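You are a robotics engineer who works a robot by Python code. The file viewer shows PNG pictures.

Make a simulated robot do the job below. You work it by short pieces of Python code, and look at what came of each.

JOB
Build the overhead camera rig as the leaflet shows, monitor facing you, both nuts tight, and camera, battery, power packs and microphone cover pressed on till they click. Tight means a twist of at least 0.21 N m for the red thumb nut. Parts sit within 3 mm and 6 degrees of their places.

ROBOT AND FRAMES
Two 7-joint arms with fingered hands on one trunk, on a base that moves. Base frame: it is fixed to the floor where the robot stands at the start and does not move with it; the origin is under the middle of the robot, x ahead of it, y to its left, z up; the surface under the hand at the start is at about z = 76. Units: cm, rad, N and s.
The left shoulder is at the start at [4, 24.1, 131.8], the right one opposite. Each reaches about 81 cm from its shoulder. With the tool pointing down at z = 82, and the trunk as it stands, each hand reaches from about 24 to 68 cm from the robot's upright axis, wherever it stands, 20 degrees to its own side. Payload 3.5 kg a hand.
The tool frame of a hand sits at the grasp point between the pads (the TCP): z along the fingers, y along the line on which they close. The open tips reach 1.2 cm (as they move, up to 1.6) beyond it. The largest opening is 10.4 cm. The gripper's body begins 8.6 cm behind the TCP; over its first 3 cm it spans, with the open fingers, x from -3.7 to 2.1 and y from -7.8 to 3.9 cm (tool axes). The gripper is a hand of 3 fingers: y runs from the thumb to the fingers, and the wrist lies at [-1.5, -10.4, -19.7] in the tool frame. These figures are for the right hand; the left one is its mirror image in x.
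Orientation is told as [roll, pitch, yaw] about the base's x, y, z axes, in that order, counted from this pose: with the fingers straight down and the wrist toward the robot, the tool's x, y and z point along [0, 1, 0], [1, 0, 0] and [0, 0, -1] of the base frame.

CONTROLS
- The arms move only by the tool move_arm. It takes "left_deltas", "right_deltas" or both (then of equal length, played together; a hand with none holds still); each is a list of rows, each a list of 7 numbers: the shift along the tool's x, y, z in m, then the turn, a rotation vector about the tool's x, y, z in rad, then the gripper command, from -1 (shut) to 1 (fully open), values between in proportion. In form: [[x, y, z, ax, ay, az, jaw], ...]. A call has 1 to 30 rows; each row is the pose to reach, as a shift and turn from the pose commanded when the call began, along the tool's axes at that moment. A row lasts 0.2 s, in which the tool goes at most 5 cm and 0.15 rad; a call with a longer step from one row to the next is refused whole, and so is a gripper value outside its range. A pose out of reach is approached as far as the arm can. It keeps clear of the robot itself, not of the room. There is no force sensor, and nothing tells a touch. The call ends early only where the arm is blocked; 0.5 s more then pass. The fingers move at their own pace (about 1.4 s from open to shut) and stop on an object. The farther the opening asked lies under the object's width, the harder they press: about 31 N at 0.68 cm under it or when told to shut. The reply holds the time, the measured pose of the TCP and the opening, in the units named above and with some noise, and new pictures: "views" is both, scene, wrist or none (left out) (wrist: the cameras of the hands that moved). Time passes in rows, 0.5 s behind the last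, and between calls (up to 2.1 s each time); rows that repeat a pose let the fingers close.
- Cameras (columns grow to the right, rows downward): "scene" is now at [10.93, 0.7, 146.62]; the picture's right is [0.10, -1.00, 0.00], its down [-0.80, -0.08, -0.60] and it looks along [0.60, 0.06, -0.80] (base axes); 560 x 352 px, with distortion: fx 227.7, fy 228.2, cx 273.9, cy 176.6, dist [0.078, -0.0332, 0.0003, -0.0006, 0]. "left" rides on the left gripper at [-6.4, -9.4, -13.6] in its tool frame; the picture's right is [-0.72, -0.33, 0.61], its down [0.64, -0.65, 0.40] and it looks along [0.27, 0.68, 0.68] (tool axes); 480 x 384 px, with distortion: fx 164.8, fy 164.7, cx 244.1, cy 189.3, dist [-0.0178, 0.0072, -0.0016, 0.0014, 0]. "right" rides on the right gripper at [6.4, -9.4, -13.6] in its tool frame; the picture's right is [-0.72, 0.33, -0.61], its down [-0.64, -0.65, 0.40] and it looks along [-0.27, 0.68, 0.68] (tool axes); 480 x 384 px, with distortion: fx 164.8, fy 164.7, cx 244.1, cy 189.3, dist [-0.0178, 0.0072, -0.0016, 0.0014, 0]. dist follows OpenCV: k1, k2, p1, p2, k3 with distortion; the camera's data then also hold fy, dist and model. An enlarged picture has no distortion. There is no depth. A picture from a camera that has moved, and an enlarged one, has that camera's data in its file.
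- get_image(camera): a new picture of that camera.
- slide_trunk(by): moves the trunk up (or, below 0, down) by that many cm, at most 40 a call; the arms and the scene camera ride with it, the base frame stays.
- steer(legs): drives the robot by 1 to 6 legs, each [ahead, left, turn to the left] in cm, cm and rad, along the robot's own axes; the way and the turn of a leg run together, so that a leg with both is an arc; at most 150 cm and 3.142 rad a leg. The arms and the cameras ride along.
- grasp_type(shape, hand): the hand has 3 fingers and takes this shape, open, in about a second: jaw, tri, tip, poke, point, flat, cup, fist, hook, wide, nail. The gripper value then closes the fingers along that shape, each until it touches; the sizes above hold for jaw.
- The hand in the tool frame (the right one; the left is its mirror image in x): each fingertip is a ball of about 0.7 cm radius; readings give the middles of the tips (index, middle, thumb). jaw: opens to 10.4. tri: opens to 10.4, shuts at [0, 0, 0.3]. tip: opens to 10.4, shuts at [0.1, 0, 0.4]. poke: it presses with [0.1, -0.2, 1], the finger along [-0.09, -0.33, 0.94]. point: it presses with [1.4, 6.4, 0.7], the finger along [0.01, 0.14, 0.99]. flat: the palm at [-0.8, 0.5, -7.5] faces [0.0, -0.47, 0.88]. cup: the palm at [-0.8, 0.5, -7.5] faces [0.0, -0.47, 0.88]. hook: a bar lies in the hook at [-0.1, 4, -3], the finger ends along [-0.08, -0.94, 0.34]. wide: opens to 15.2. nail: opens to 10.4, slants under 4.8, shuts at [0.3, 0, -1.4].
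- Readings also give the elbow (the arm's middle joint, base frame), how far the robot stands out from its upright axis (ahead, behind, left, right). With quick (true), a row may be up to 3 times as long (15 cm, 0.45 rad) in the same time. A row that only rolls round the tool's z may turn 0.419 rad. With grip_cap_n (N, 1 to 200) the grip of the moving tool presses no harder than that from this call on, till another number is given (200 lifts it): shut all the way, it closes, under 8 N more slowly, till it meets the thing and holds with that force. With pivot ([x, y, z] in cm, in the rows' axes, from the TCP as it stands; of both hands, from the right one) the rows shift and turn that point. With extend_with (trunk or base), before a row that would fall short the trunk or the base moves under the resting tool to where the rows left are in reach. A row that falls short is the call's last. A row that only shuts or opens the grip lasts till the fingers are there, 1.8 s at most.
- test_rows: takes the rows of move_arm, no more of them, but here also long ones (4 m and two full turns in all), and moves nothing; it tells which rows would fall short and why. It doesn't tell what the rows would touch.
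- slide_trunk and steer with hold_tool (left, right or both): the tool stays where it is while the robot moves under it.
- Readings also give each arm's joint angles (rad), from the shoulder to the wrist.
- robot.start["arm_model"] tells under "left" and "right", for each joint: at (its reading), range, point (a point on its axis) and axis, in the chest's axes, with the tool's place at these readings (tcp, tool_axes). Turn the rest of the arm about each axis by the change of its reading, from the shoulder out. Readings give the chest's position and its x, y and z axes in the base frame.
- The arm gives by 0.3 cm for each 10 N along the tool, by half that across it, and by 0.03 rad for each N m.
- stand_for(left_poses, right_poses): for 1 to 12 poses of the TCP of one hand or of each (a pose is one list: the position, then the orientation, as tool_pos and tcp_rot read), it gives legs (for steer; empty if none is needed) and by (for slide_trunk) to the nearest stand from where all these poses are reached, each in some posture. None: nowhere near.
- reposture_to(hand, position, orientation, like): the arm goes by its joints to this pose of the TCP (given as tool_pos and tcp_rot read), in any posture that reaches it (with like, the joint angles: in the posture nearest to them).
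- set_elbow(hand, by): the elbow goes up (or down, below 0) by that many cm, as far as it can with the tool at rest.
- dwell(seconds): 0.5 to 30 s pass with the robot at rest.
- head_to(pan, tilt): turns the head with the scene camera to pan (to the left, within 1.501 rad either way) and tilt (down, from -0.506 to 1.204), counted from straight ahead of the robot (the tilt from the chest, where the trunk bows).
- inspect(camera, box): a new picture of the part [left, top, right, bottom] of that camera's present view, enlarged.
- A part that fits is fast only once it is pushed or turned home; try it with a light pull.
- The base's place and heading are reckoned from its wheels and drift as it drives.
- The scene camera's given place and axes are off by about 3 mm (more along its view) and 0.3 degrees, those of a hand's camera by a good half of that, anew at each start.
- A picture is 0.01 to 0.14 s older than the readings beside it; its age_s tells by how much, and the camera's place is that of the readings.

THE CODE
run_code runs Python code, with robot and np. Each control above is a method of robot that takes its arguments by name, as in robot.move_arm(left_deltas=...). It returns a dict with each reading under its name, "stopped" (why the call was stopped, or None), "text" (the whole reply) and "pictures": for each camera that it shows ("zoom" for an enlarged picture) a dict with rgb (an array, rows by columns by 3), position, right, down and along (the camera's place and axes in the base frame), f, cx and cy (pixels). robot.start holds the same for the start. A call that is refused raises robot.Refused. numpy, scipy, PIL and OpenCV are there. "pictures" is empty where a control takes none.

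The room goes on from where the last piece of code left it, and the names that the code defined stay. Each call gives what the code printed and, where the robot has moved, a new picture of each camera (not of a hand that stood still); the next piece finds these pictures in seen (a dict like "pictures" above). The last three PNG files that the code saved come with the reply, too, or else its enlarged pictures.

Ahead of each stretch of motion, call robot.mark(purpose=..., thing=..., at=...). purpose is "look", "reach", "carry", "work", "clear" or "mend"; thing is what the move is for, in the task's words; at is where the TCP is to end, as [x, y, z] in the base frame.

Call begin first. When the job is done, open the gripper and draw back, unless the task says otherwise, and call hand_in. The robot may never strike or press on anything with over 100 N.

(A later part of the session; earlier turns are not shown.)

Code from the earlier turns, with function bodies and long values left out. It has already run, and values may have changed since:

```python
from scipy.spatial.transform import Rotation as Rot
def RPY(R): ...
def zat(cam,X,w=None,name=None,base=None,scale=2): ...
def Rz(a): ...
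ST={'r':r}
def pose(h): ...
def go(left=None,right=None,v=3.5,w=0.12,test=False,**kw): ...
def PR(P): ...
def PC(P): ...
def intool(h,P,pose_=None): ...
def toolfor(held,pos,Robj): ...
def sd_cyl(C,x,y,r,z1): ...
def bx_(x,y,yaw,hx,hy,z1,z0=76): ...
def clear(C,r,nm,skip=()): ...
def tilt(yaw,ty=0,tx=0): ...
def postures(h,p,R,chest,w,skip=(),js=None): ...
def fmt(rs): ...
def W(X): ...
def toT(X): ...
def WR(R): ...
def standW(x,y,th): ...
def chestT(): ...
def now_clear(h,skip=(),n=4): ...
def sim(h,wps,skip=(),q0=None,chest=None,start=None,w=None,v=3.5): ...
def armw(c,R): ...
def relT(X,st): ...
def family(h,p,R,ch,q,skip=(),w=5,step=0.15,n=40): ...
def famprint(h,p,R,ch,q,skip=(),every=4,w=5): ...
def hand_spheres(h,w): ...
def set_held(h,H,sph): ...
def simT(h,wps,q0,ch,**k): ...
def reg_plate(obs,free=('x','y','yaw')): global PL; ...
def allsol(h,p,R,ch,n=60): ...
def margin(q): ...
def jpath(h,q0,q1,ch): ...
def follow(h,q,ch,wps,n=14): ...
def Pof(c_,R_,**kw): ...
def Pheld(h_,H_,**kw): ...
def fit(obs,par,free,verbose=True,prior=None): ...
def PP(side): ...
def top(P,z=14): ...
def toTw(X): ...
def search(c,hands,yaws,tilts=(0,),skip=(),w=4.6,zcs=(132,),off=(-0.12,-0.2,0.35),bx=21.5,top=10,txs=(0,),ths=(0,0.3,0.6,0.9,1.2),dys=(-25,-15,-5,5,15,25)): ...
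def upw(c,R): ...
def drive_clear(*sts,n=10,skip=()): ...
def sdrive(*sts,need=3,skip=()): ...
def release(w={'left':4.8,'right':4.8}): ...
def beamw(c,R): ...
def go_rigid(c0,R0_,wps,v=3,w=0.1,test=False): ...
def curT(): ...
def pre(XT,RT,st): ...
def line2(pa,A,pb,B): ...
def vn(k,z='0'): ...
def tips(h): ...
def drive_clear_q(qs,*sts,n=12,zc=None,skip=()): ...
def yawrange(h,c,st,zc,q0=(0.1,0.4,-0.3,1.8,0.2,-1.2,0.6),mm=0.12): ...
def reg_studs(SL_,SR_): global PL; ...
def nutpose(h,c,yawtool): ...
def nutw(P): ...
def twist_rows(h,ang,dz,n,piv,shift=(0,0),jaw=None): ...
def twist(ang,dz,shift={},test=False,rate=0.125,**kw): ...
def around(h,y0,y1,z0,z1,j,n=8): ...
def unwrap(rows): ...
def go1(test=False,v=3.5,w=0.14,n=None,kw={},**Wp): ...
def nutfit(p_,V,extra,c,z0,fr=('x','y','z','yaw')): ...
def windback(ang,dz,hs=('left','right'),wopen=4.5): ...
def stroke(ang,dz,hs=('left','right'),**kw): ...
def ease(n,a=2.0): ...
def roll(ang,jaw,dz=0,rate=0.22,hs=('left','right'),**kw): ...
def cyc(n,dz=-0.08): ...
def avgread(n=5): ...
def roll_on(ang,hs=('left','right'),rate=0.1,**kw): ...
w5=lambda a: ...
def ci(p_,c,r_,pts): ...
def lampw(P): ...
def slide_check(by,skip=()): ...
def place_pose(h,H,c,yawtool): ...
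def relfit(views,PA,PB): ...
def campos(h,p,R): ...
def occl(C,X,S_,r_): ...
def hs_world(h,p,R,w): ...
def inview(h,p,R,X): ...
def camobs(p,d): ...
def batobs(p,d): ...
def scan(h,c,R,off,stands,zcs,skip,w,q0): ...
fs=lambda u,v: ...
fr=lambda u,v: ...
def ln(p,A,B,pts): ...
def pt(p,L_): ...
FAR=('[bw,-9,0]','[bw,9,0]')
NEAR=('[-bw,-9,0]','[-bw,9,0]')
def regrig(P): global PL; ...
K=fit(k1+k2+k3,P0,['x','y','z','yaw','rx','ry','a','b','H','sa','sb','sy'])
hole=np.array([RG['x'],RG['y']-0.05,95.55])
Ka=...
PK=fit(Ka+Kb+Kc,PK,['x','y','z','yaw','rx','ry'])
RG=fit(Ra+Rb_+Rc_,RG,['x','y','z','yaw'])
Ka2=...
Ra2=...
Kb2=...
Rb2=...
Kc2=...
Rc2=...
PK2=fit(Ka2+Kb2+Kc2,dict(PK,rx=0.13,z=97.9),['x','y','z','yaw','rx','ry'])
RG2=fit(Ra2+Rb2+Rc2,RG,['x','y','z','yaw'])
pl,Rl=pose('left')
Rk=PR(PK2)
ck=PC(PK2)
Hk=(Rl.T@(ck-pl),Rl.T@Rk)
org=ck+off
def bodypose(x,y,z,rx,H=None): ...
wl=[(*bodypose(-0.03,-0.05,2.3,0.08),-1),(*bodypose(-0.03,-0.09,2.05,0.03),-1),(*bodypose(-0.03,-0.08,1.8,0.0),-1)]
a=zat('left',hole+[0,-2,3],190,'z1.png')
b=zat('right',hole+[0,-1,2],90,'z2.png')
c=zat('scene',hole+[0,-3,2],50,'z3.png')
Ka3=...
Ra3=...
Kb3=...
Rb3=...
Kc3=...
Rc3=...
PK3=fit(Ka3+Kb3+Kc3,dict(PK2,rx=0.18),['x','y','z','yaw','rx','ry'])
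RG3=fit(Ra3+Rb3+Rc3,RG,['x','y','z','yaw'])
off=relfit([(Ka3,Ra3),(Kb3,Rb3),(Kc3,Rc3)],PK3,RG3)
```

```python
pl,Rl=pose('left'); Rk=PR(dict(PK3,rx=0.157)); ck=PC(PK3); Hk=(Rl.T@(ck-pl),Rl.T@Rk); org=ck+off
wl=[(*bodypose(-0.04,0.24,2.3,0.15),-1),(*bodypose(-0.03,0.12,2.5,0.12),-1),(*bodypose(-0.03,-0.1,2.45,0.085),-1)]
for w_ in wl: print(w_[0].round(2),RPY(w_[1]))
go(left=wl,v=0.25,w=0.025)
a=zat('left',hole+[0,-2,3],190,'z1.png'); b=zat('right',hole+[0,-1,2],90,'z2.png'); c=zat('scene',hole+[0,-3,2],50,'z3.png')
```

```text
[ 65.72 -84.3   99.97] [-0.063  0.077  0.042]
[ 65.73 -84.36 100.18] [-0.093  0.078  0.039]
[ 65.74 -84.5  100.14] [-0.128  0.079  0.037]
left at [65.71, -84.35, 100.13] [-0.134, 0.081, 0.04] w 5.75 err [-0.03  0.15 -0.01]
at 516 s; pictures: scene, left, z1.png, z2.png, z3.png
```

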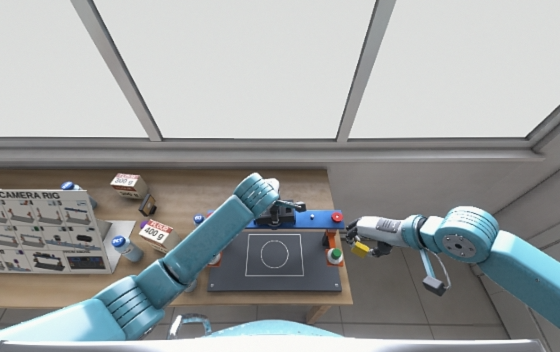

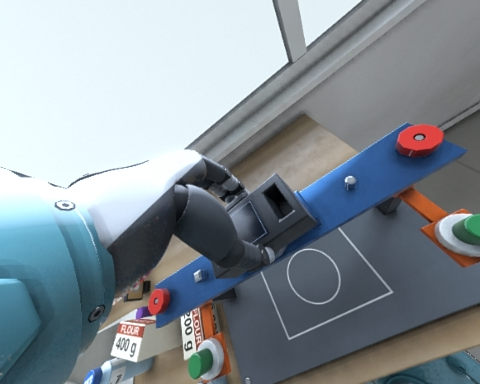

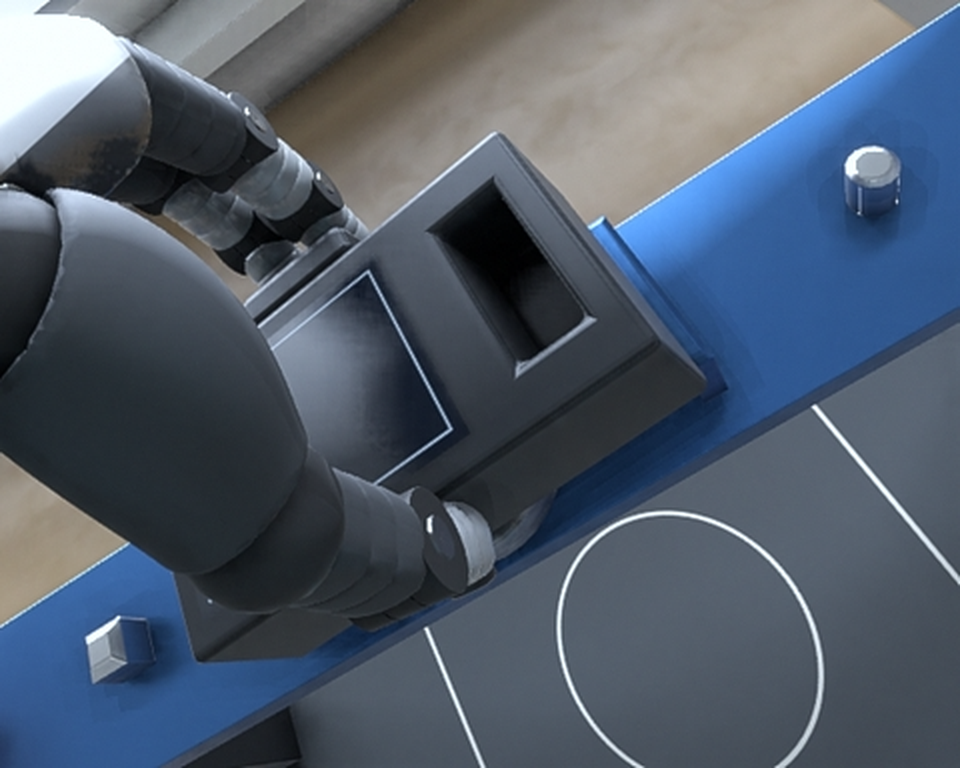

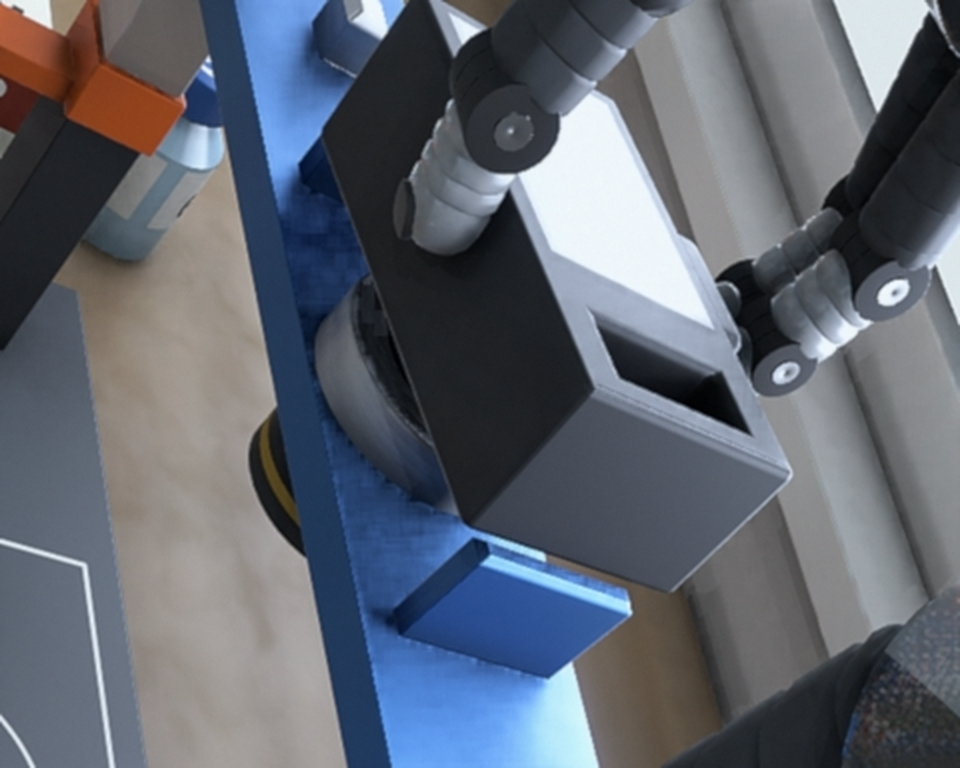

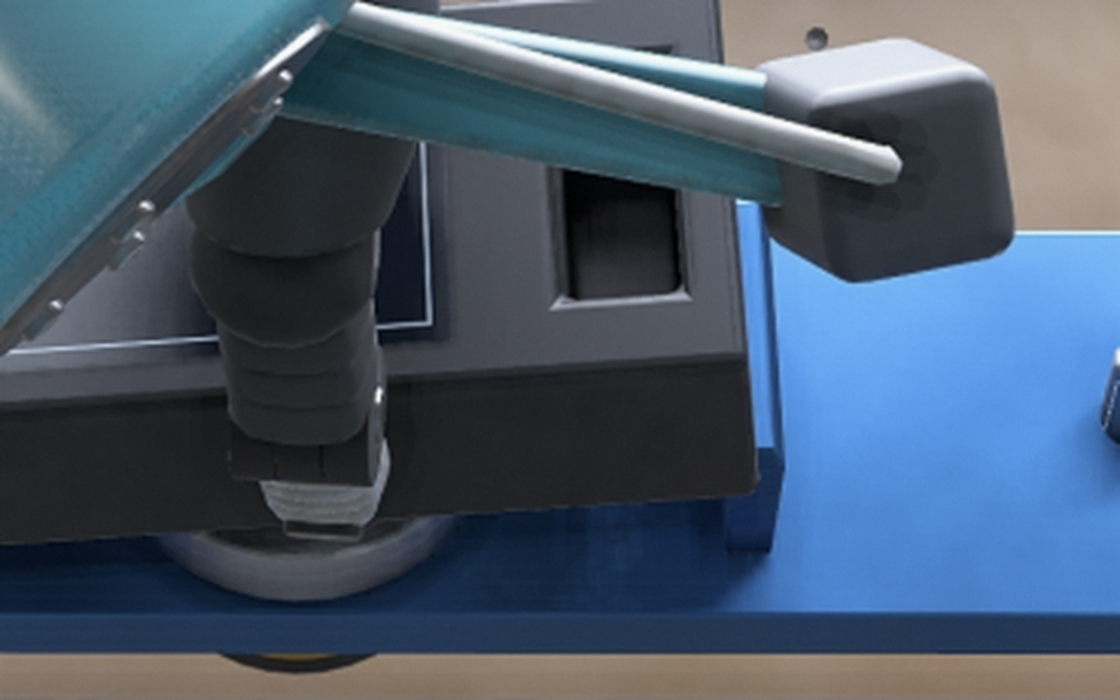

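```python
Ka4=camobs(a,dict(br=(498,130),fr=(663,342),fl=(197,662),w3=(451,429),w4=(368,271),s1=(427,229),s4=(495,176),s3=(598,319),s2=(514,378),fr0=(708,382),fl0=(301,658)))
Ra4=pt(a,[('[wx,-yo,wh]',604,217),('[-wx,-yo,0]',725,390),('[-wx,-yo,wh]',713,359),('[-pq,py+pq,ph]',93,685),('[pq,py+pq,ph]',84,636),('[pq,py-pq,0]',148,618),('[-pq,py-pq,0]',156,661)])+ln(a,*FAR,[(955,7),(780,120),(625,223),(120,550),(10,621)])
Kb4=camobs(b,dict(fr=(594,385),br=(794,476),fr0=(467,525),br0=(672,592),fl0=(322,132),s2=(586,307),s3=(619,377),s1=(720,370),s4=(755,437)))
Rb4=pt(b,[('[-wx,yi,0]',303,185),('[-wx,yo,0]',300,165),('[-wx,-yo,0]',399,633),('[wx,-yo,0]',549,677),('[-wx,-yi,0]',394,608),('[-wx,-yi,wh]',472,537),('[-wx,-yo,wh]',481,565),('[wx,-yo,wh]',632,611)])+ln(b,*FAR,[(577,680),(597,760)])+ln(b,*NEAR,[(230,10),(295,300),(390,760)])
Kc4=camobs(c,dict(fr=(748,359),fr0=(757,493),s2=(551,309),s3=(693,302),s4=(672,45),w3=(432,323)))+ln(c,'[-a,b,0]','[-a,-b,0]',[(10,544),(600,503)])
Rc4=pt(c,[('[-wx,-yi,0]',725,551),('[-wx,-yo,0]',771,551),('[-wx,-yo,wh]',785,467)])+ln(c,*NEAR,[(50,612),(700,612),(1110,613)])+ln(c,*FAR,[(1030,231),(1110,231)])
PK4=fit(Ka4+Kb4+Kc4,dict(PK3,rx=-0.08,z=98),['x','y','z','yaw','rx','ry']); RG4=fit(Ra4+Rb4+Rc4,RG,['x','y','z','yaw'])
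for k_ in(Ka4,Kb4): fit(k_,PK4,['x','y','z','yaw','rx','ry'])
off=relfit([(Ka4,Ra4),(Kb4,Rb4),(Kc4,Rc4)],PK4,RG4)
for sy_ in(1,-1):
  for sx in(1,-1): print(sx,sy_,(Rz(-0.015)@(-off+PR(PK4)@[sx*K['a'],sy_*K['b'],0])).round(2))
print(ST['r']['left_fingertips']); intool('left',PK4)
```

```text
x=65.192(0.012) y=-84.546(0.01) z=97.782(0.013) yaw=0.029(0.002) rx=-0.129(0.002) ry=-0.009(0.003) | rms 0.114 max 0.30@22
x=65.168(0.009) y=-84.196(0.01) z=95.503(0.013) yaw=0.013(0.001) | rms 0.116 max 0.29@3
x=65.199(0.024) y=-84.594(0.02) z=97.681(0.036) yaw=0.035(0.003) rx=-0.117(0.005) ry=-0.013(0.006) | rms 0.046 max 0.10@1
x=65.161(0.065) y=-84.646(0.07) z=97.965(0.049) yaw=0.033(0.004) rx=-0.116(0.003) ry=-0.008(0.004) | rms 0.038 max 0.07@1
offset [-0.07  0.32 -2.21] res [0.05, 0.02, 0.04]
1 1 [2.7  5.05 1.53]
-1 1 [-2.7   4.97  1.5 ]
1 -1 [ 2.84 -5.62  2.91]
-1 -1 [-2.56 -5.7   2.88]
[[-0.63, 3.59, 0.45], [1.13, 3.73, 0.43], [0.16, -3.96, 0.32]]
left in tool: origin [ 0.14 -0.33  2.38] rot vs upright [ 0.006 -0.084 -0.023]
at 516 s; pictures: none, as the robot has not moved
```

```python
pl,Rl=pose('left'); Rk=PR(dict(PK4,rx=-0.12)); ck=PC(PK4); Hk=(Rl.T@(ck-pl),Rl.T@Rk); org=ck+off
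robot.mark(purpose='carry',thing='camera body',at=[65.6,-84.2,99.1])
wl=[(*bodypose(-0.03,-0.02,2.25,-0.09),-1)]
for w_ in wl: print(w_[0].round(2),RPY(w_[1]))
go(left=wl,v=0.12,w=0.015)
a=zat('left',hole+[0,-2,3],190,'z1.png'); b=zat('right',hole+[0,-1,2],90,'z2.png'); c=zat('scene',hole+[0,-3,2],50,'z3.png')
```

```text
[ 65.62 -84.12 100.18] [-0.104  0.086  0.029]
left at [65.81, -84.06, 100.26] [-0.101, 0.087, 0.027] w 5.75 err [0.19 0.06 0.08]
at 517 s; pictures: scene, z1.png, z2.png, z3.png
```

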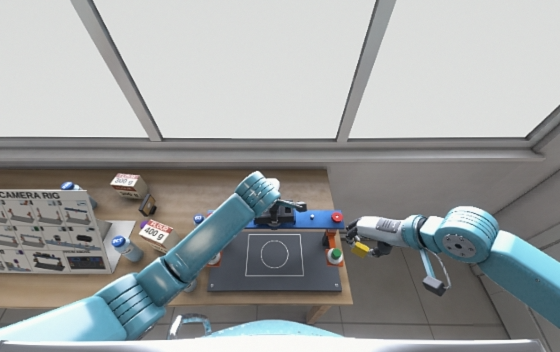

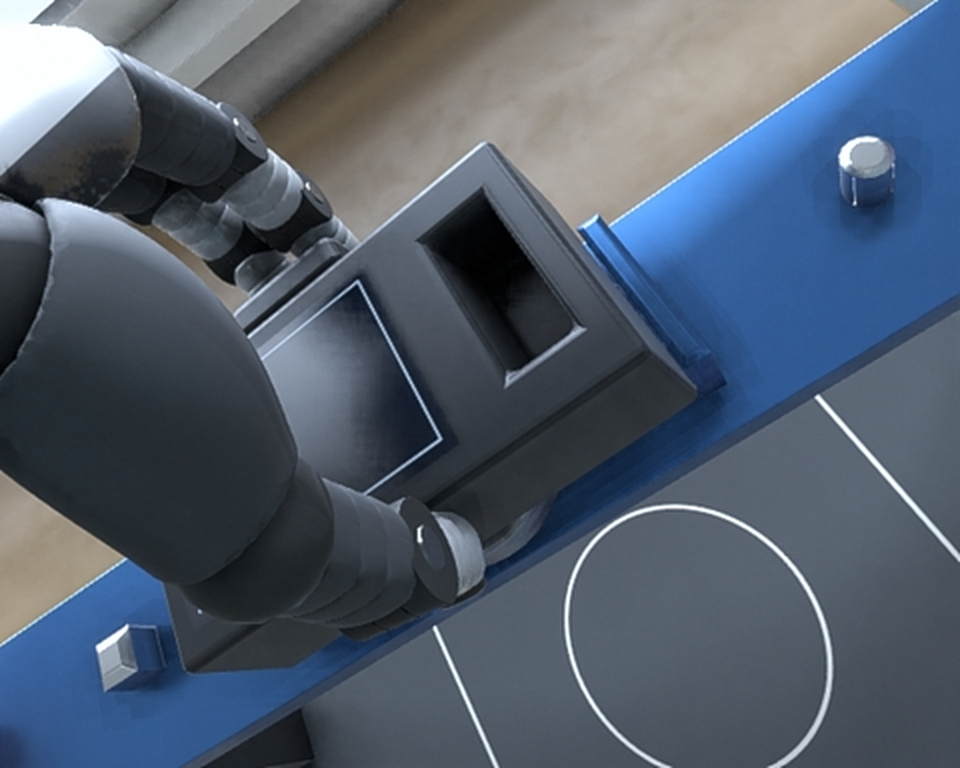

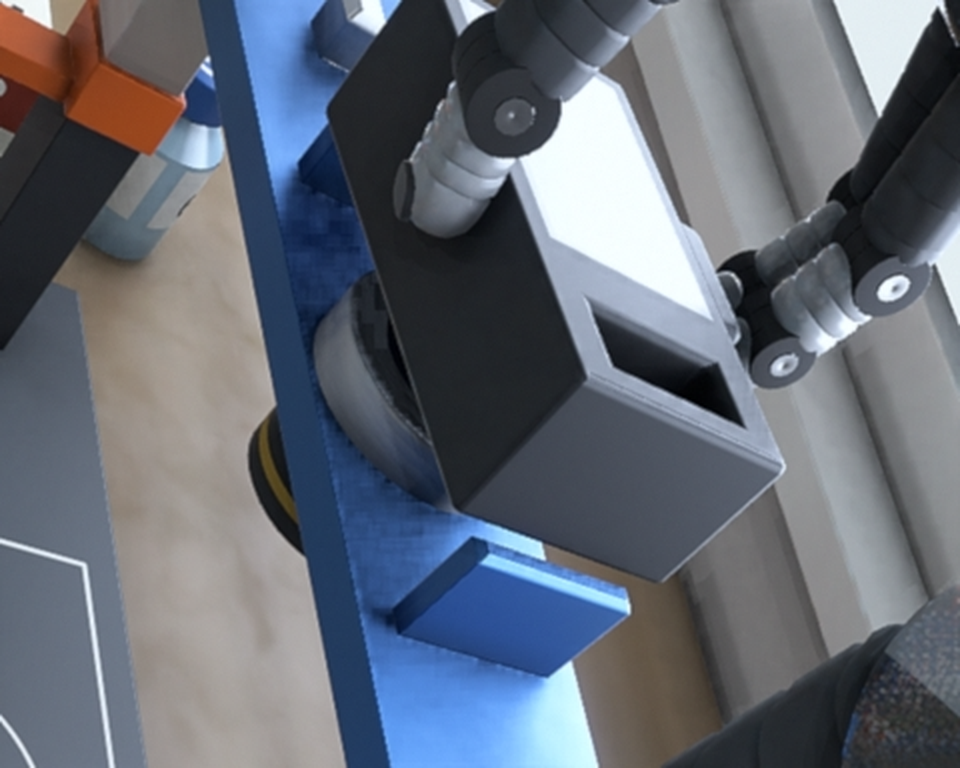

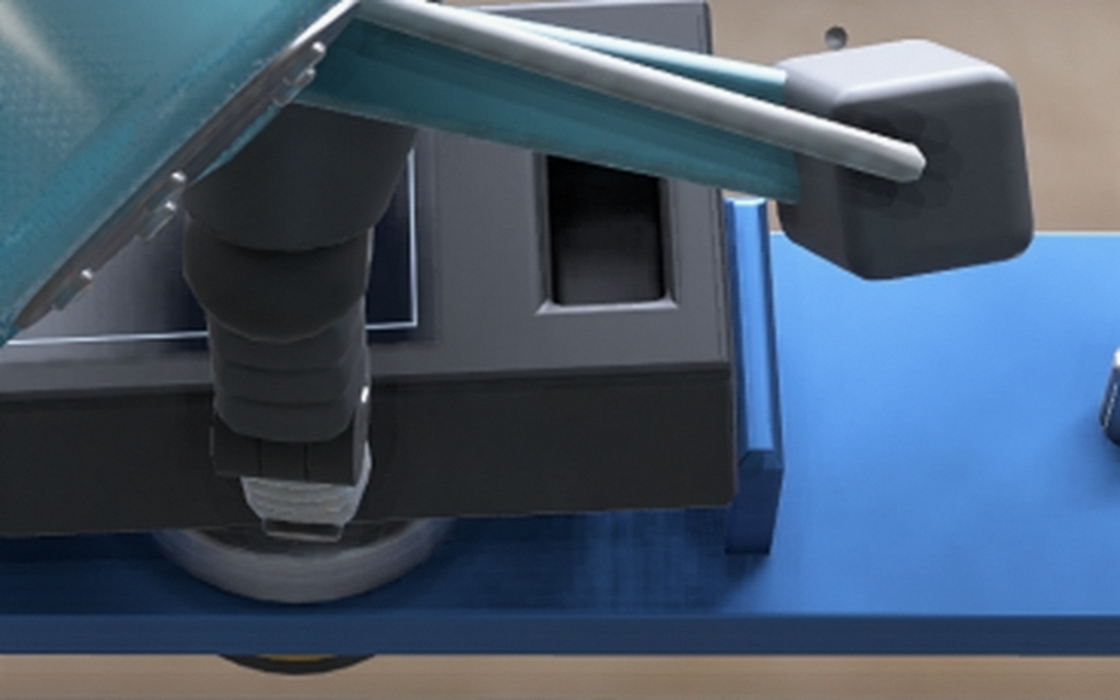

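```python
Ka5=camobs(a,dict(br=(486,140),fr=(651,351),fl=(186,672),w3=(440,439),w4=(358,281),s1=(416,240),s4=(484,186),s3=(587,329),s2=(503,388),fr0=(698,393),fl0=(291,668)))
Ra5=pt(a,[('[wx,-yi,wh]',578,229),('[wx,-yo,wh]',599,214),('[-wx,-yo,0]',725,383),('[-wx,-yo,wh]',710,353),('[-pq,py+pq,ph]',105,693),('[pq,py+pq,ph]',95,646),('[pq,py-pq,0]',157,626),('[-pq,py-pq,0]',165,669)])+ln(a,*FAR,[(935,2),(770,112),(615,221),(120,563),(10,637)])
Kb5=camobs(b,dict(fr=(588,375),br=(786,468),fr0=(457,513),br0=(662,583),fl0=(327,110),s2=(582,294),s3=(612,366),s1=(717,359),s4=(747,429)))
Rb5=pt(b,[('[-wx,yi,0]',302,185),('[-wx,yo,0]',299,165),('[-wx,-yo,0]',398,632),('[wx,-yo,0]',548,676),('[-wx,-yi,0]',393,607),('[-wx,-yi,wh]',471,536),('[-wx,-yo,wh]',480,564),('[wx,-yo,wh]',631,610)])+ln(b,*FAR,[(576,680),(596,760)])+ln(b,*NEAR,[(229,10),(294,300),(389,760)])
Kc5=camobs(c,dict(fr=(735,368),br=(710,1),fr0=(736,506),s2=(533,314),s3=(679,309),w3=(415,326)))+ln(c,'[-a,b,0]','[-a,-b,0]',[(10,535),(600,513)])
Rc5=pt(c,[('[-wx,-yi,0]',725,553),('[-wx,-yo,0]',770,553),('[-wx,-yo,wh]',784,468),('[wx,-yo,wh]',767,200)])+ln(c,*NEAR,[(50,614),(700,614),(1110,615)])+ln(c,*FAR,[(1045,232),(1110,232)])
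PK5=fit(Ka5+Kb5+Kc5,dict(PK4,rx=-0.08),['x','y','z','yaw','rx','ry']); RG5=fit(Ra5+Rb5+Rc5,RG,['x','y','z','yaw'])
for k_ in(Ka5,Kb5): fit(k_,PK5,['x','y','z','yaw','rx','ry'])
off=relfit([(Ka5,Ra5),(Kb5,Rb5),(Kc5,Rc5)],PK5,RG5)
for sy_ in(1,-1):
  for sx in(1,-1): print(sx,sy_,(Rz(-0.015)@(-off+PR(PK5)@[sx*K['a'],sy_*K['b'],0])).round(2))
intool('left',PK5)
```

```text
x=65.100(0.012) y=-84.273(0.01) z=97.918(0.013) yaw=0.016(0.002) rx=-0.097(0.002) ry=0.000(0.003) | rms 0.110 max 0.35@23
x=65.146(0.009) y=-84.176(0.009) z=95.512(0.013) yaw=0.014(0.001) | rms 0.106 max 0.24@4
x=65.067(0.024) y=-84.334(0.02) z=97.906(0.036) yaw=0.021(0.003) rx=-0.091(0.005) ry=0.001(0.006) | rms 0.043 max 0.09@1
x=65.096(0.065) y=-84.363(0.071) z=98.071(0.049) yaw=0.024(0.004) rx=-0.087(0.003) ry=-0.002(0.004) | rms 0.049 max 0.09@0
offset [ 0.01  0.08 -2.36] res [0.05, 0.02, 0.04]
1 1 [2.68 5.28 1.83]
-1 1 [-2.72  5.27  1.84]
1 -1 [ 2.69 -5.43  2.88]
-1 -1 [-2.71 -5.44  2.89]
left in tool: origin [ 0.05 -0.51  2.4 ] rot vs upright [ 0.005 -0.084 -0.02 ]
at 517 s; pictures: none, as the robot has not moved
```

```python
pl,Rl=pose('left'); Rk=PR(dict(PK5,rx=-0.092,yaw=0.018)); ck=PC(PK5); Hk=(Rl.T@(ck-pl),Rl.T@Rk); org=ck+off
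wl=[(*bodypose(-0.02,-0.02,2.05,-0.055),-1),(*bodypose(-0.03,-0.03,1.7,-0.005),-1)]
for w_ in wl: print(w_[0].round(2),RPY(w_[1]))
go(left=wl,v=0.15,w=0.02)
a=zat('left',hole+[0,-2,3],190,'z1.png'); b=zat('right',hole+[0,-1,2],90,'z2.png'); c=zat('scene',hole+[0,-3,2],50,'z3.png')
```

```text
[ 65.8  -84.09  99.96] [-0.064  0.085  0.027]
[ 65.79 -84.22  99.61] [-0.014  0.084  0.031]
left at [65.69, -84.19, 99.54] [-0.018, 0.085, 0.026] w 5.75 err [-0.1   0.03 -0.07]
at 519 s; pictures: scene, left, z1.png, z2.png, z3.png
```

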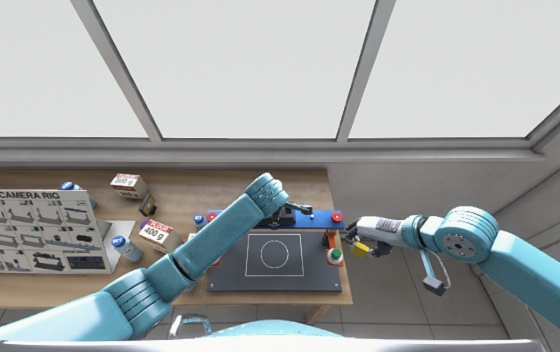

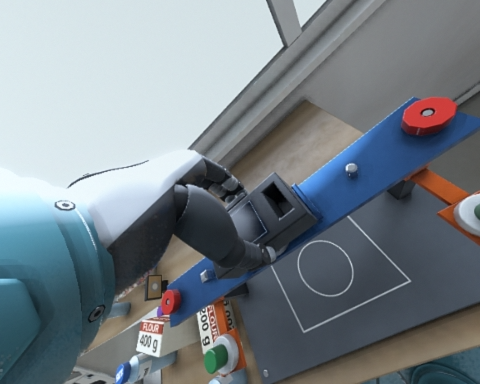

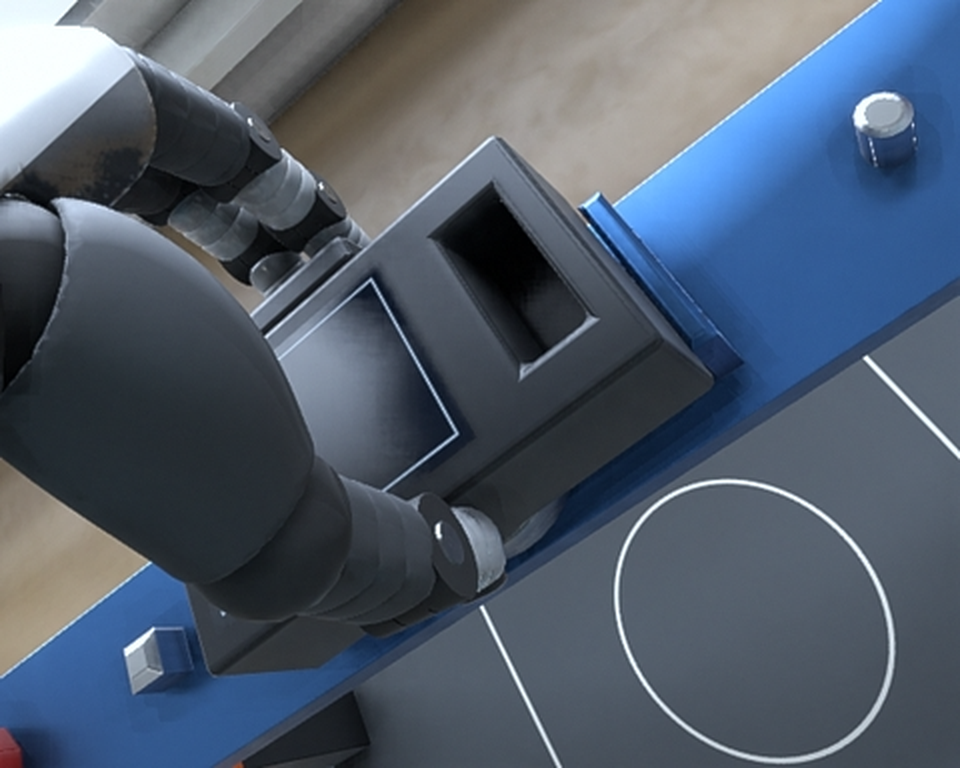

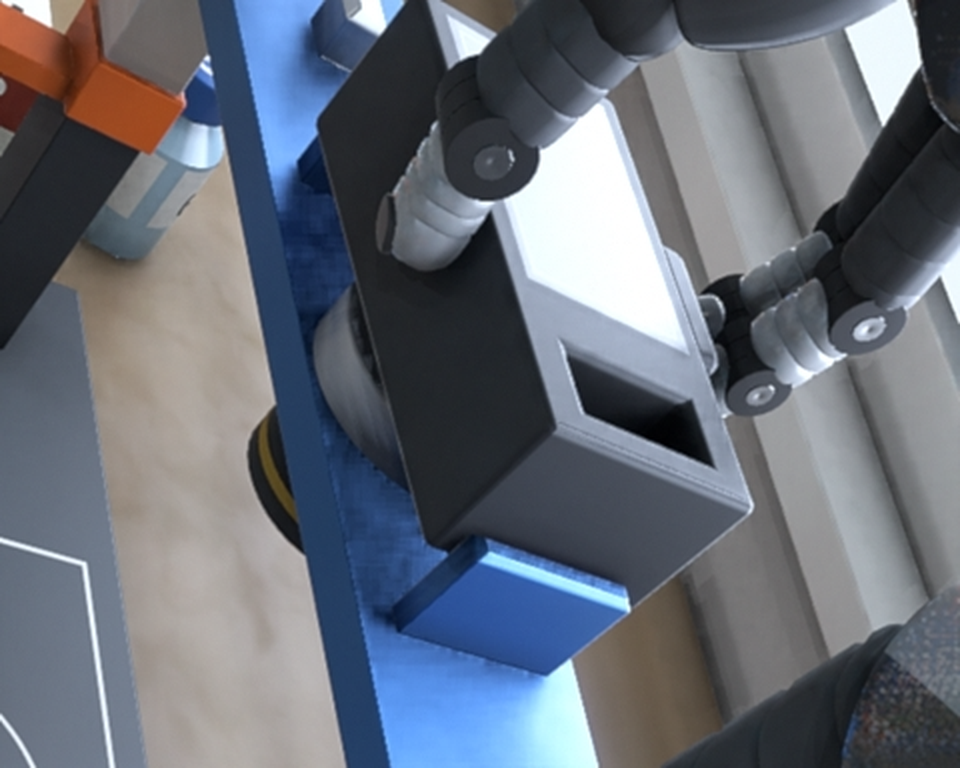

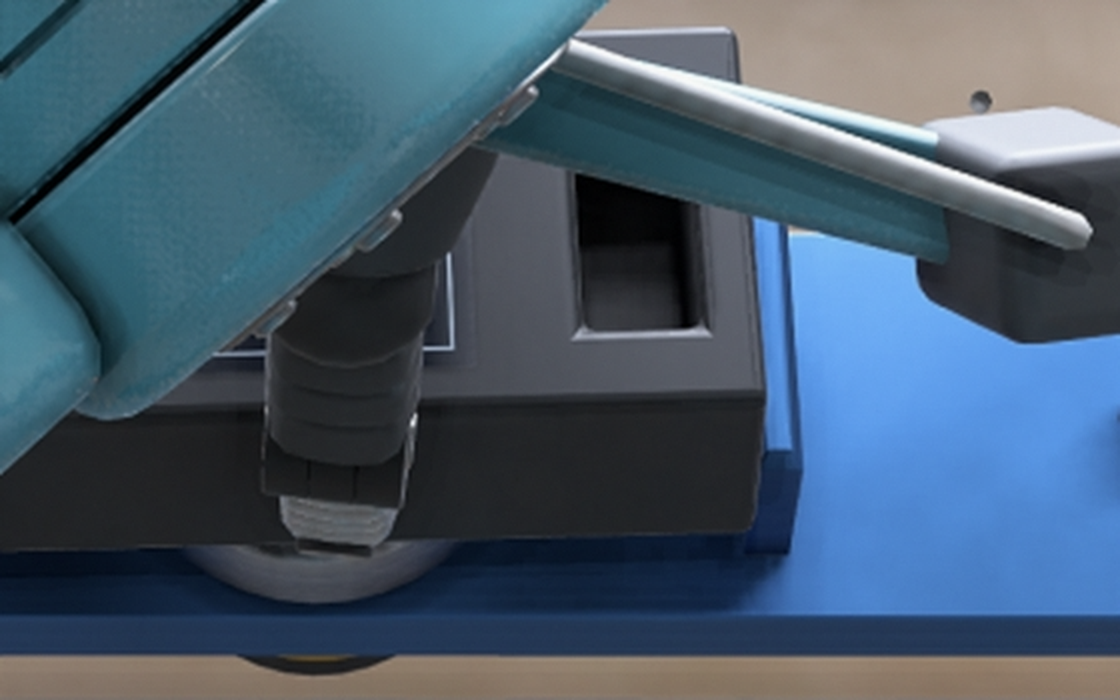

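```python
Ka6=camobs(a,dict(br=(497,135),fr=(664,340),fl=(212,677),w3=(458,435),w4=(372,279),s1=(428,237),s4=(494,180),s3=(600,318),s2=(518,381),fr0=(716,379),fl0=(320,668)))
Ra6=pt(a,[('[wx,-yi,wh]',579,208),('[wx,-yo,wh]',599,192),('[-wx,-yo,0]',745,365),('[-wx,-yo,wh]',718,335),('[-pq,py+pq,ph]',134,694),('[pq,py+pq,ph]',123,649),('[pq,py-pq,0]',184,628),('[-pq,py-pq,0]',193,672)])+ln(a,*FAR,[(877,2),(750,101),(620,202),(145,566),(10,671)])
Kb6=camobs(b,dict(fr=(555,425),br=(754,511),fr0=(426,543),fl0=(317,126),s2=(557,339),s3=(581,414),s1=(692,398),s4=(716,468)))
Kc6=camobs(c,dict(fr=(766,398),br=(738,28),fr0=(754,531),s2=(569,340),s3=(713,336),w3=(452,350)))+ln(c,'[-a,b,0]','[-a,-b,0]',[(10,550),(600,535)])
Rc6=pt(c,[('[-wx,-yi,0]',744,553),('[-wx,-yo,0]',790,553),('[-wx,-yo,wh]',804,469)])+ln(c,*NEAR,[(50,614),(700,614),(1110,615)])+ln(c,*FAR,[(800,231)])
Rb6=[(b,)+o[1:] for o in Rb5]
PK6=fit(Ka6+Kb6+Kc6,dict(PK5,rx=-0.03),['x','y','z','yaw','rx','ry']); RG6=fit(Ra6+Rb6+Rc6,RG,['x','y','z','yaw'])
for k_ in(Ka6,Kb6): fit(k_,PK6,['x','y','z','yaw','rx','ry'])
off=relfit([(Ka6,Ra6),(Kb6,Rb6),(Kc6,Rc6)],PK6,RG6)
for sy_ in(1,-1):
  for sx in(1,-1): print(sx,sy_,(Rz(-0.015)@(-off+PR(PK6)@[sx*K['a'],sy_*K['b'],0])).round(2))
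intool('left',PK6)
```

```text
x=65.242(0.013) y=-84.310(0.011) z=97.149(0.014) yaw=0.023(0.002) rx=-0.047(0.002) ry=0.005(0.003) | rms 0.120 max 0.34@22
x=65.227(0.009) y=-84.187(0.01) z=95.444(0.013) yaw=0.012(0.001) | rms 0.110 max 0.29@4
x=65.292(0.024) y=-84.381(0.022) z=97.059(0.035) yaw=0.035(0.003) rx=-0.036(0.005) ry=0.001(0.006) | rms 0.046 max 0.10@0
x=65.211(0.075) y=-84.345(0.085) z=97.347(0.057) yaw=0.029(0.004) rx=-0.031(0.003) ry=-0.001(0.005) | rms 0.045 max 0.10@1
offset [-0.05  0.11 -1.66] res [0.03, 0.01, 0.03]
1 1 [2.71 5.29 1.39]
-1 1 [-2.69  5.24  1.42]
1 -1 [ 2.8  -5.46  1.89]
-1 -1 [-2.6  -5.51  1.92]
left in tool: origin [-0.07 -0.25  2.42] rot vs upright [-0.028 -0.079 -0.005]
at 519 s; pictures: none, as the robot has not moved
```

```python
pl,Rl=pose('left'); Rk=PR(dict(PK6,rx=-0.02,yaw=0.027)); ck=PC(PK6); Hk=(Rl.T@(ck-pl),Rl.T@Rk); org=ck+off
robot.mark(purpose='work',thing='camera body, press till it clicks',at=[65.6,-84.2,99.1])
p1,R1=bodypose(-0.02,-0.02,1.45,0.0); z0=bodypose(-0.02,-0.02,1.25,0.0)[0][2]; print('TCP z at seat',z0)
go(left=[(p1,R1,-1),(p1-[0,0,0.5],R1,-1),(p1-[0,0,1.05],R1,-1)],v=0.2,w=0.02)
print(ST['r']['left_fingertips'])
a=zat('left',hole+[0,-2,3],190,'z1.png'); b=zat('right',hole+[0,-1,2],90,'z2.png'); c=zat('scene',hole+[0,-3,2],50,'z3.png')
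```

```text
TCP z at seat 99.13695758763639
left at [65.64, -84.43, 99.07] [0.0, 0.075, 0.023] w 5.7 err [ 0.03 -0.28  0.78]
[[-0.63, 3.59, 0.45], [1.07, 3.63, 0.35], [-0.02, -3.97, 0.26]]
at 521 s; pictures: scene, left, z1.png, z2.png, z3.png
```

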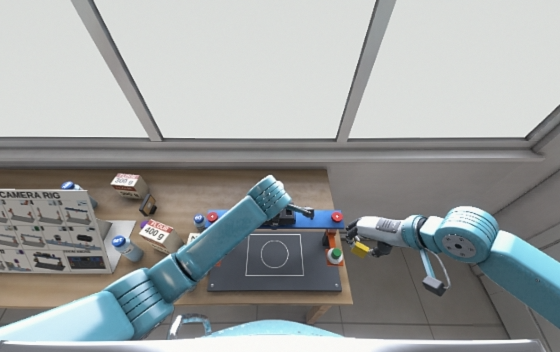

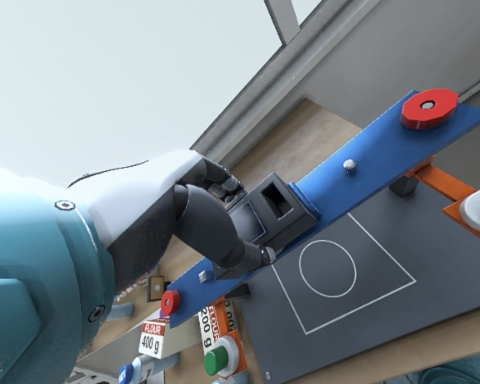

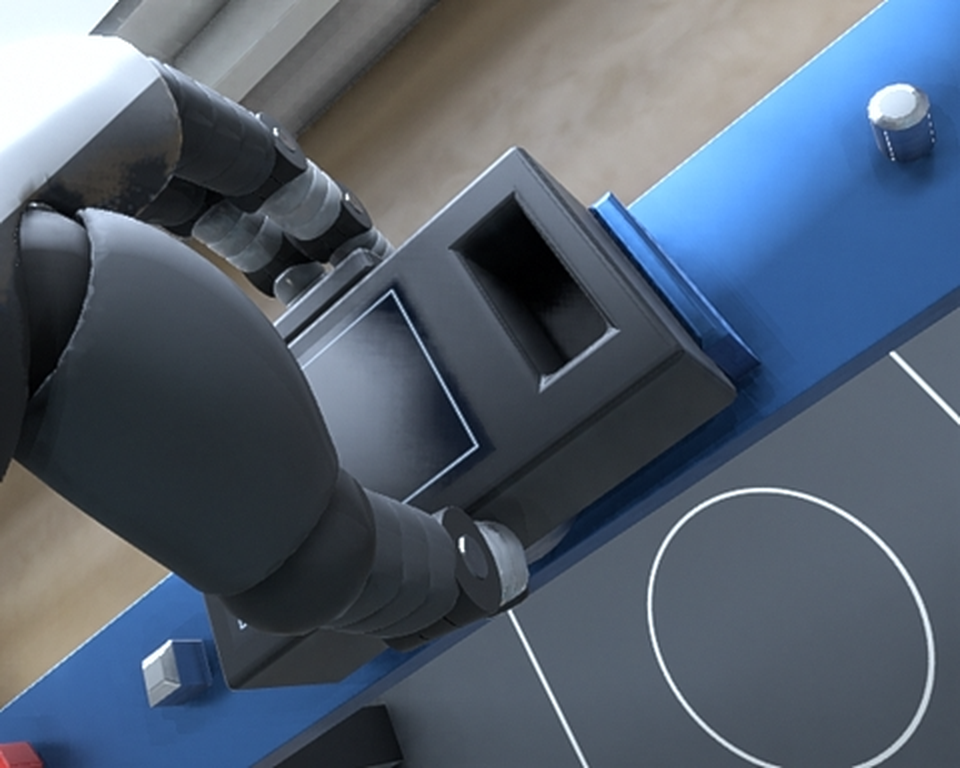

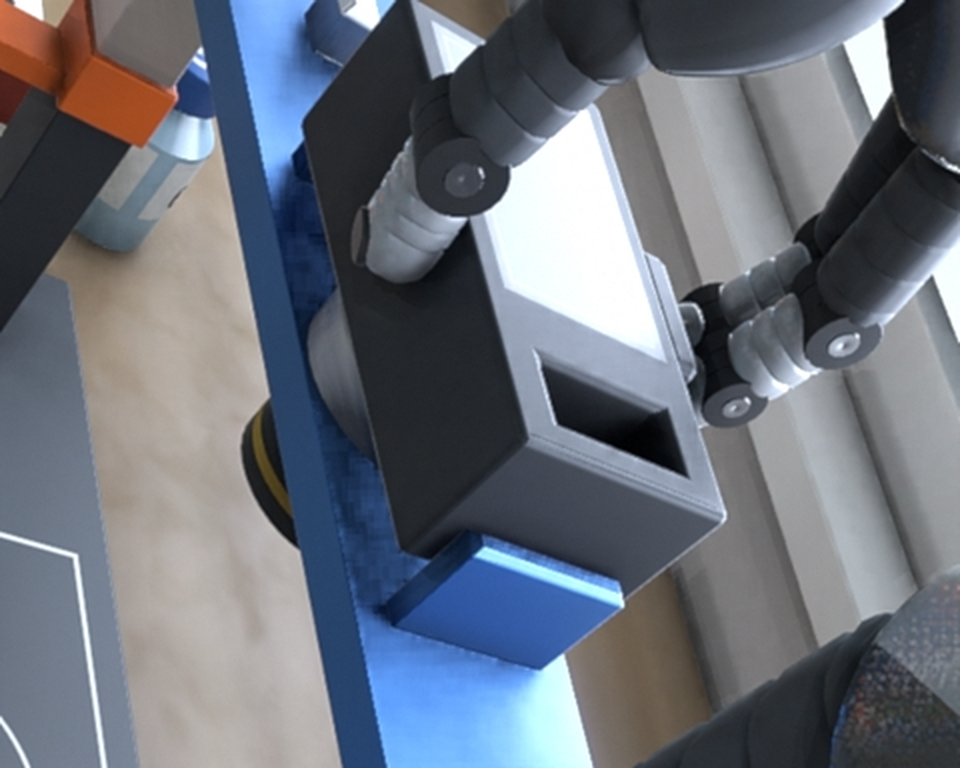

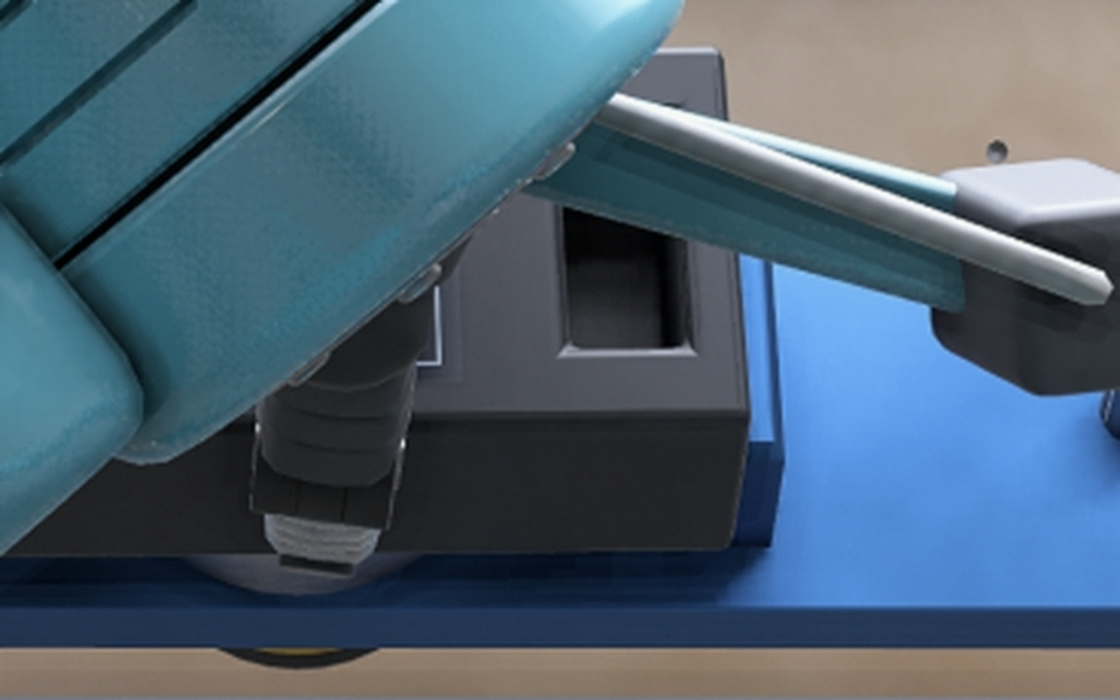

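```python
Ka7=camobs(a,dict(br=(519,145),fr=(686,350),fl=(229,691),w3=(478,447),w4=(392,290),s1=(449,248),s4=(516,190),s3=(622,329),s2=(539,392),fr0=(738,393),fl0=(340,683)))
Ra7=pt(a,[('[wx,-yi,wh]',590,208),('[wx,-yo,wh]',611,192),('[-wx,-yo,0]',760,362),('[-wx,-yo,wh]',731,331),('[-pq,py+pq,ph]',152,708),('[pq,py+pq,ph]',141,661),('[pq,py-pq,0]',204,639),('[-pq,py-pq,0]',213,683)])+ln(a,*FAR,[(887,2),(760,103),(632,204),(165,578),(10,703)])
Kb7=camobs(b,dict(fr=(527,438),br=(726,520),fr0=(400,550),fl0=(302,127),fl=(411,0),s2=(532,348),s3=(554,424),s1=(666,408),s4=(691,479)))
Rb7=pt(b,[('[-wx,yi,0]',296,178),('[-wx,yo,0]',292,157),('[-wx,-yo,0]',392,626),('[wx,-yo,0]',542,669),('[-wx,-yi,0]',387,601),('[-wx,-yi,wh]',465,530),('[-wx,-yo,wh]',474,558),('[wx,-yo,wh]',625,604)])+ln(b,*FAR,[(572,680),(592,760)])+ln(b,*NEAR,[(224,10),(289,300),(384,760)])
Kc7=camobs(c,dict(fr=(750,416),br=(722,47),fr0=(734,548),s2=(554,357),s3=(697,355),w3=(440,364)))+ln(c,'[-a,b,0]','[-a,-b,0]',[(20,556),(600,551)])
Rc7=pt(c,[('[-wx,-yo,0]',770,546),('[-wx,-yo,wh]',785,460)])+ln(c,*NEAR,[(50,605),(700,606),(1110,607)])
PK7=fit(Ka7+Kb7+Kc7,dict(PK6,rx=0),['x','y','z','yaw','rx','ry']); RG7=fit(Ra7+Rb7+Rc7,RG,['x','y','z','yaw'])
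for k_ in(Ka7,Kb7): fit(k_,PK7,['x','y','z','yaw','rx','ry'])
off=relfit([(Ka7,Ra7),(Kb7,Rb7),(Kc7,Rc7)],PK7,RG7)
b8=zat('right',hole+[-2.5,0,1],80,'z1.png')
```

```text
x=65.090(0.013) y=-84.343(0.011) z=96.834(0.013) yaw=0.017(0.002) rx=-0.020(0.002) ry=0.009(0.003) | rms 0.145 max 0.42@23
x=65.146(0.01) y=-84.277(0.011) z=95.488(0.014) yaw=0.013(0.001) | rms 0.131 max 0.35@26
x=65.074(0.025) y=-84.491(0.022) z=96.786(0.034) yaw=0.030(0.003) rx=-0.011(0.005) ry=-0.002(0.006) | rms 0.043 max 0.10@0
x=65.222(0.067) y=-84.212(0.081) z=96.897(0.052) yaw=0.019(0.004) rx=-0.008(0.003) ry=0.002(0.005) | rms 0.057 max 0.11@4
offset [ 0.04  0.09 -1.31] res [0.06, 0.03, 0.04]
at 521 s; pictures: z1.png
```

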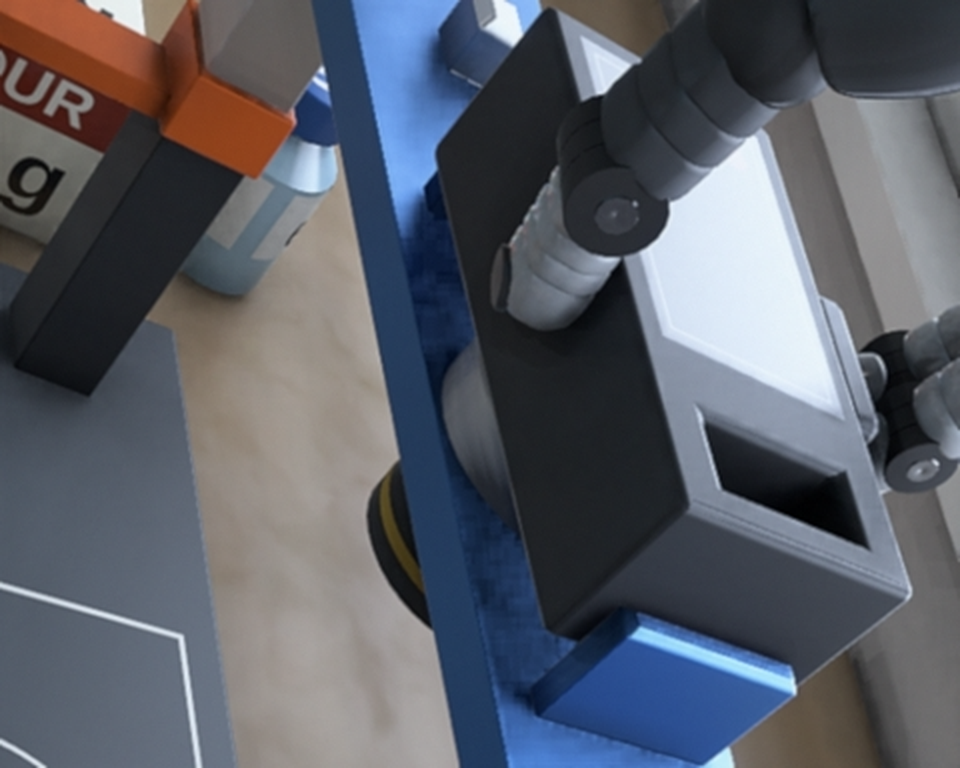

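```python
pl,Rl=pose('left'); zpress=pl[2]
robot.mark(purpose='work',thing='camera body, light pull to test the click',at=(pl+[0,0,0.3]).round(1).tolist())
go(left=[(pl+[0,0.0,1.2],Rl,-1)],v=0.3)
print('rose by',pose('left')[0][2]-zpress)
b9=zat('right',hole+[-2.5,0,1],80,'z2.png'); c9=zat('scene',hole+[0,-3,2],50,'z3.png')
```

```text
left at [65.6, -84.28, 99.29] [0.005, 0.081, 0.021] w 5.69 err [-0.04  0.15 -0.98]
rose by 0.22000000000001307
at 522 s; pictures: scene, z2.png, z3.png
```

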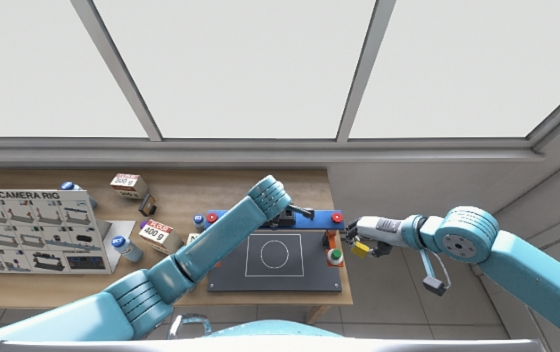

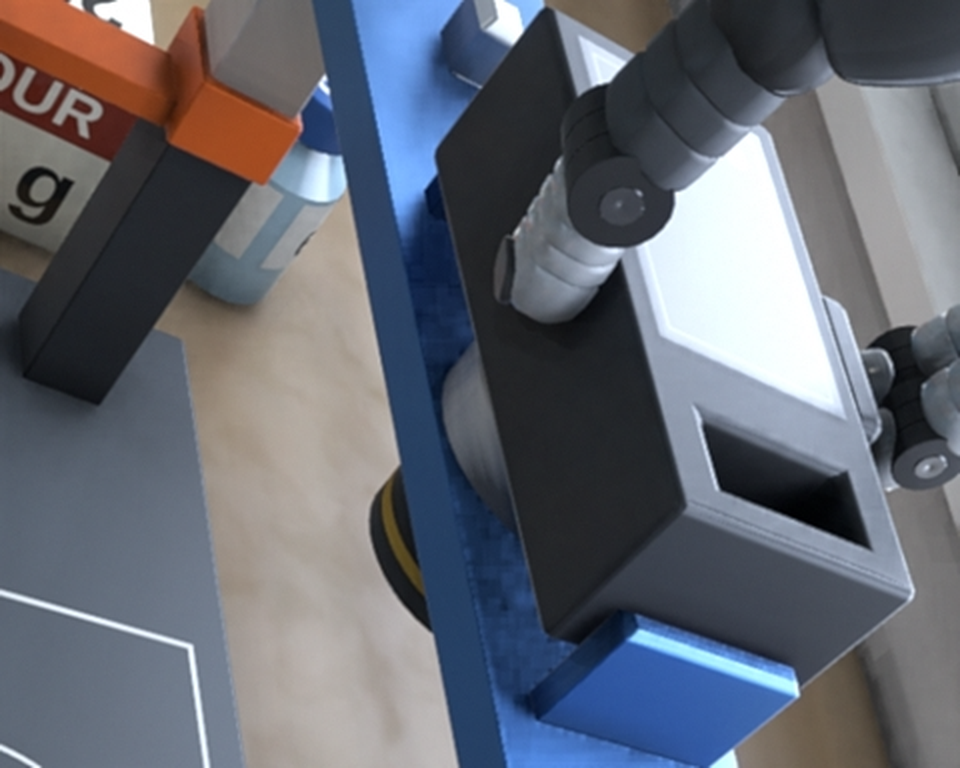

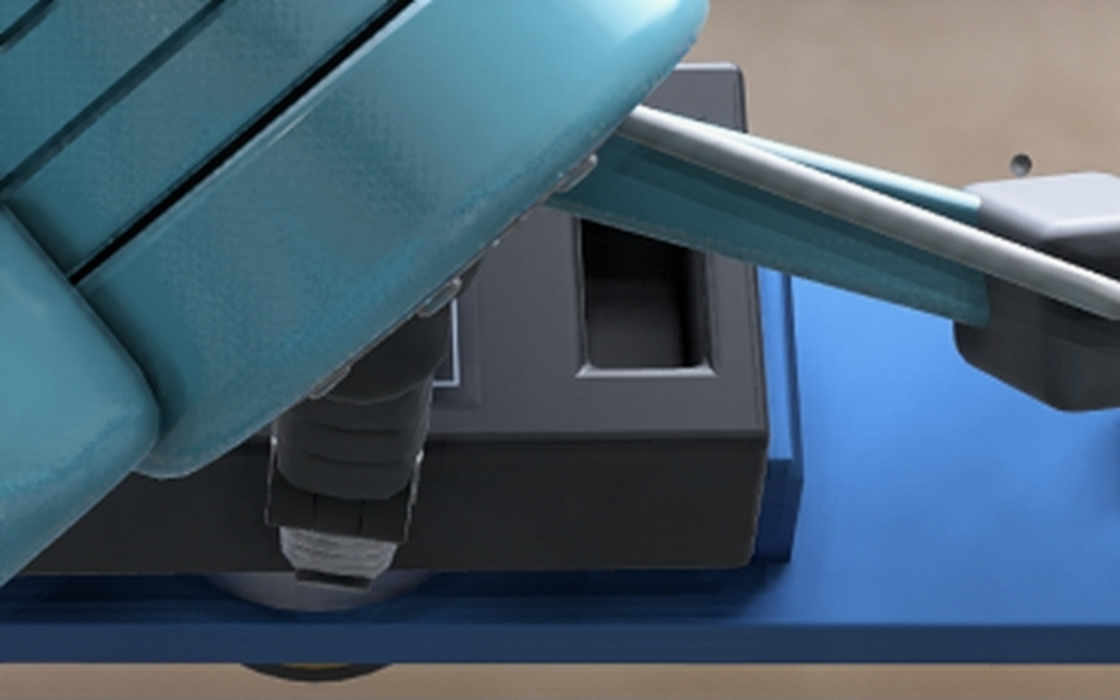

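```python
pl,Rl=pose('left')
go(left=[(pl+[0,0.0,0.22],Rl,-1)],v=0.15)
print('rose by',pose('left')[0][2]-zpress)
b10=zat('right',hole+[-2.5,0,1],80,'z2.png')
```

```text
left at [65.58, -84.33, 99.48] [0.005, 0.081, 0.021] w 5.67 err [-0.02 -0.05 -0.03]
rose by 0.4100000000000108
at 523 s; pictures: scene, z2.png
```

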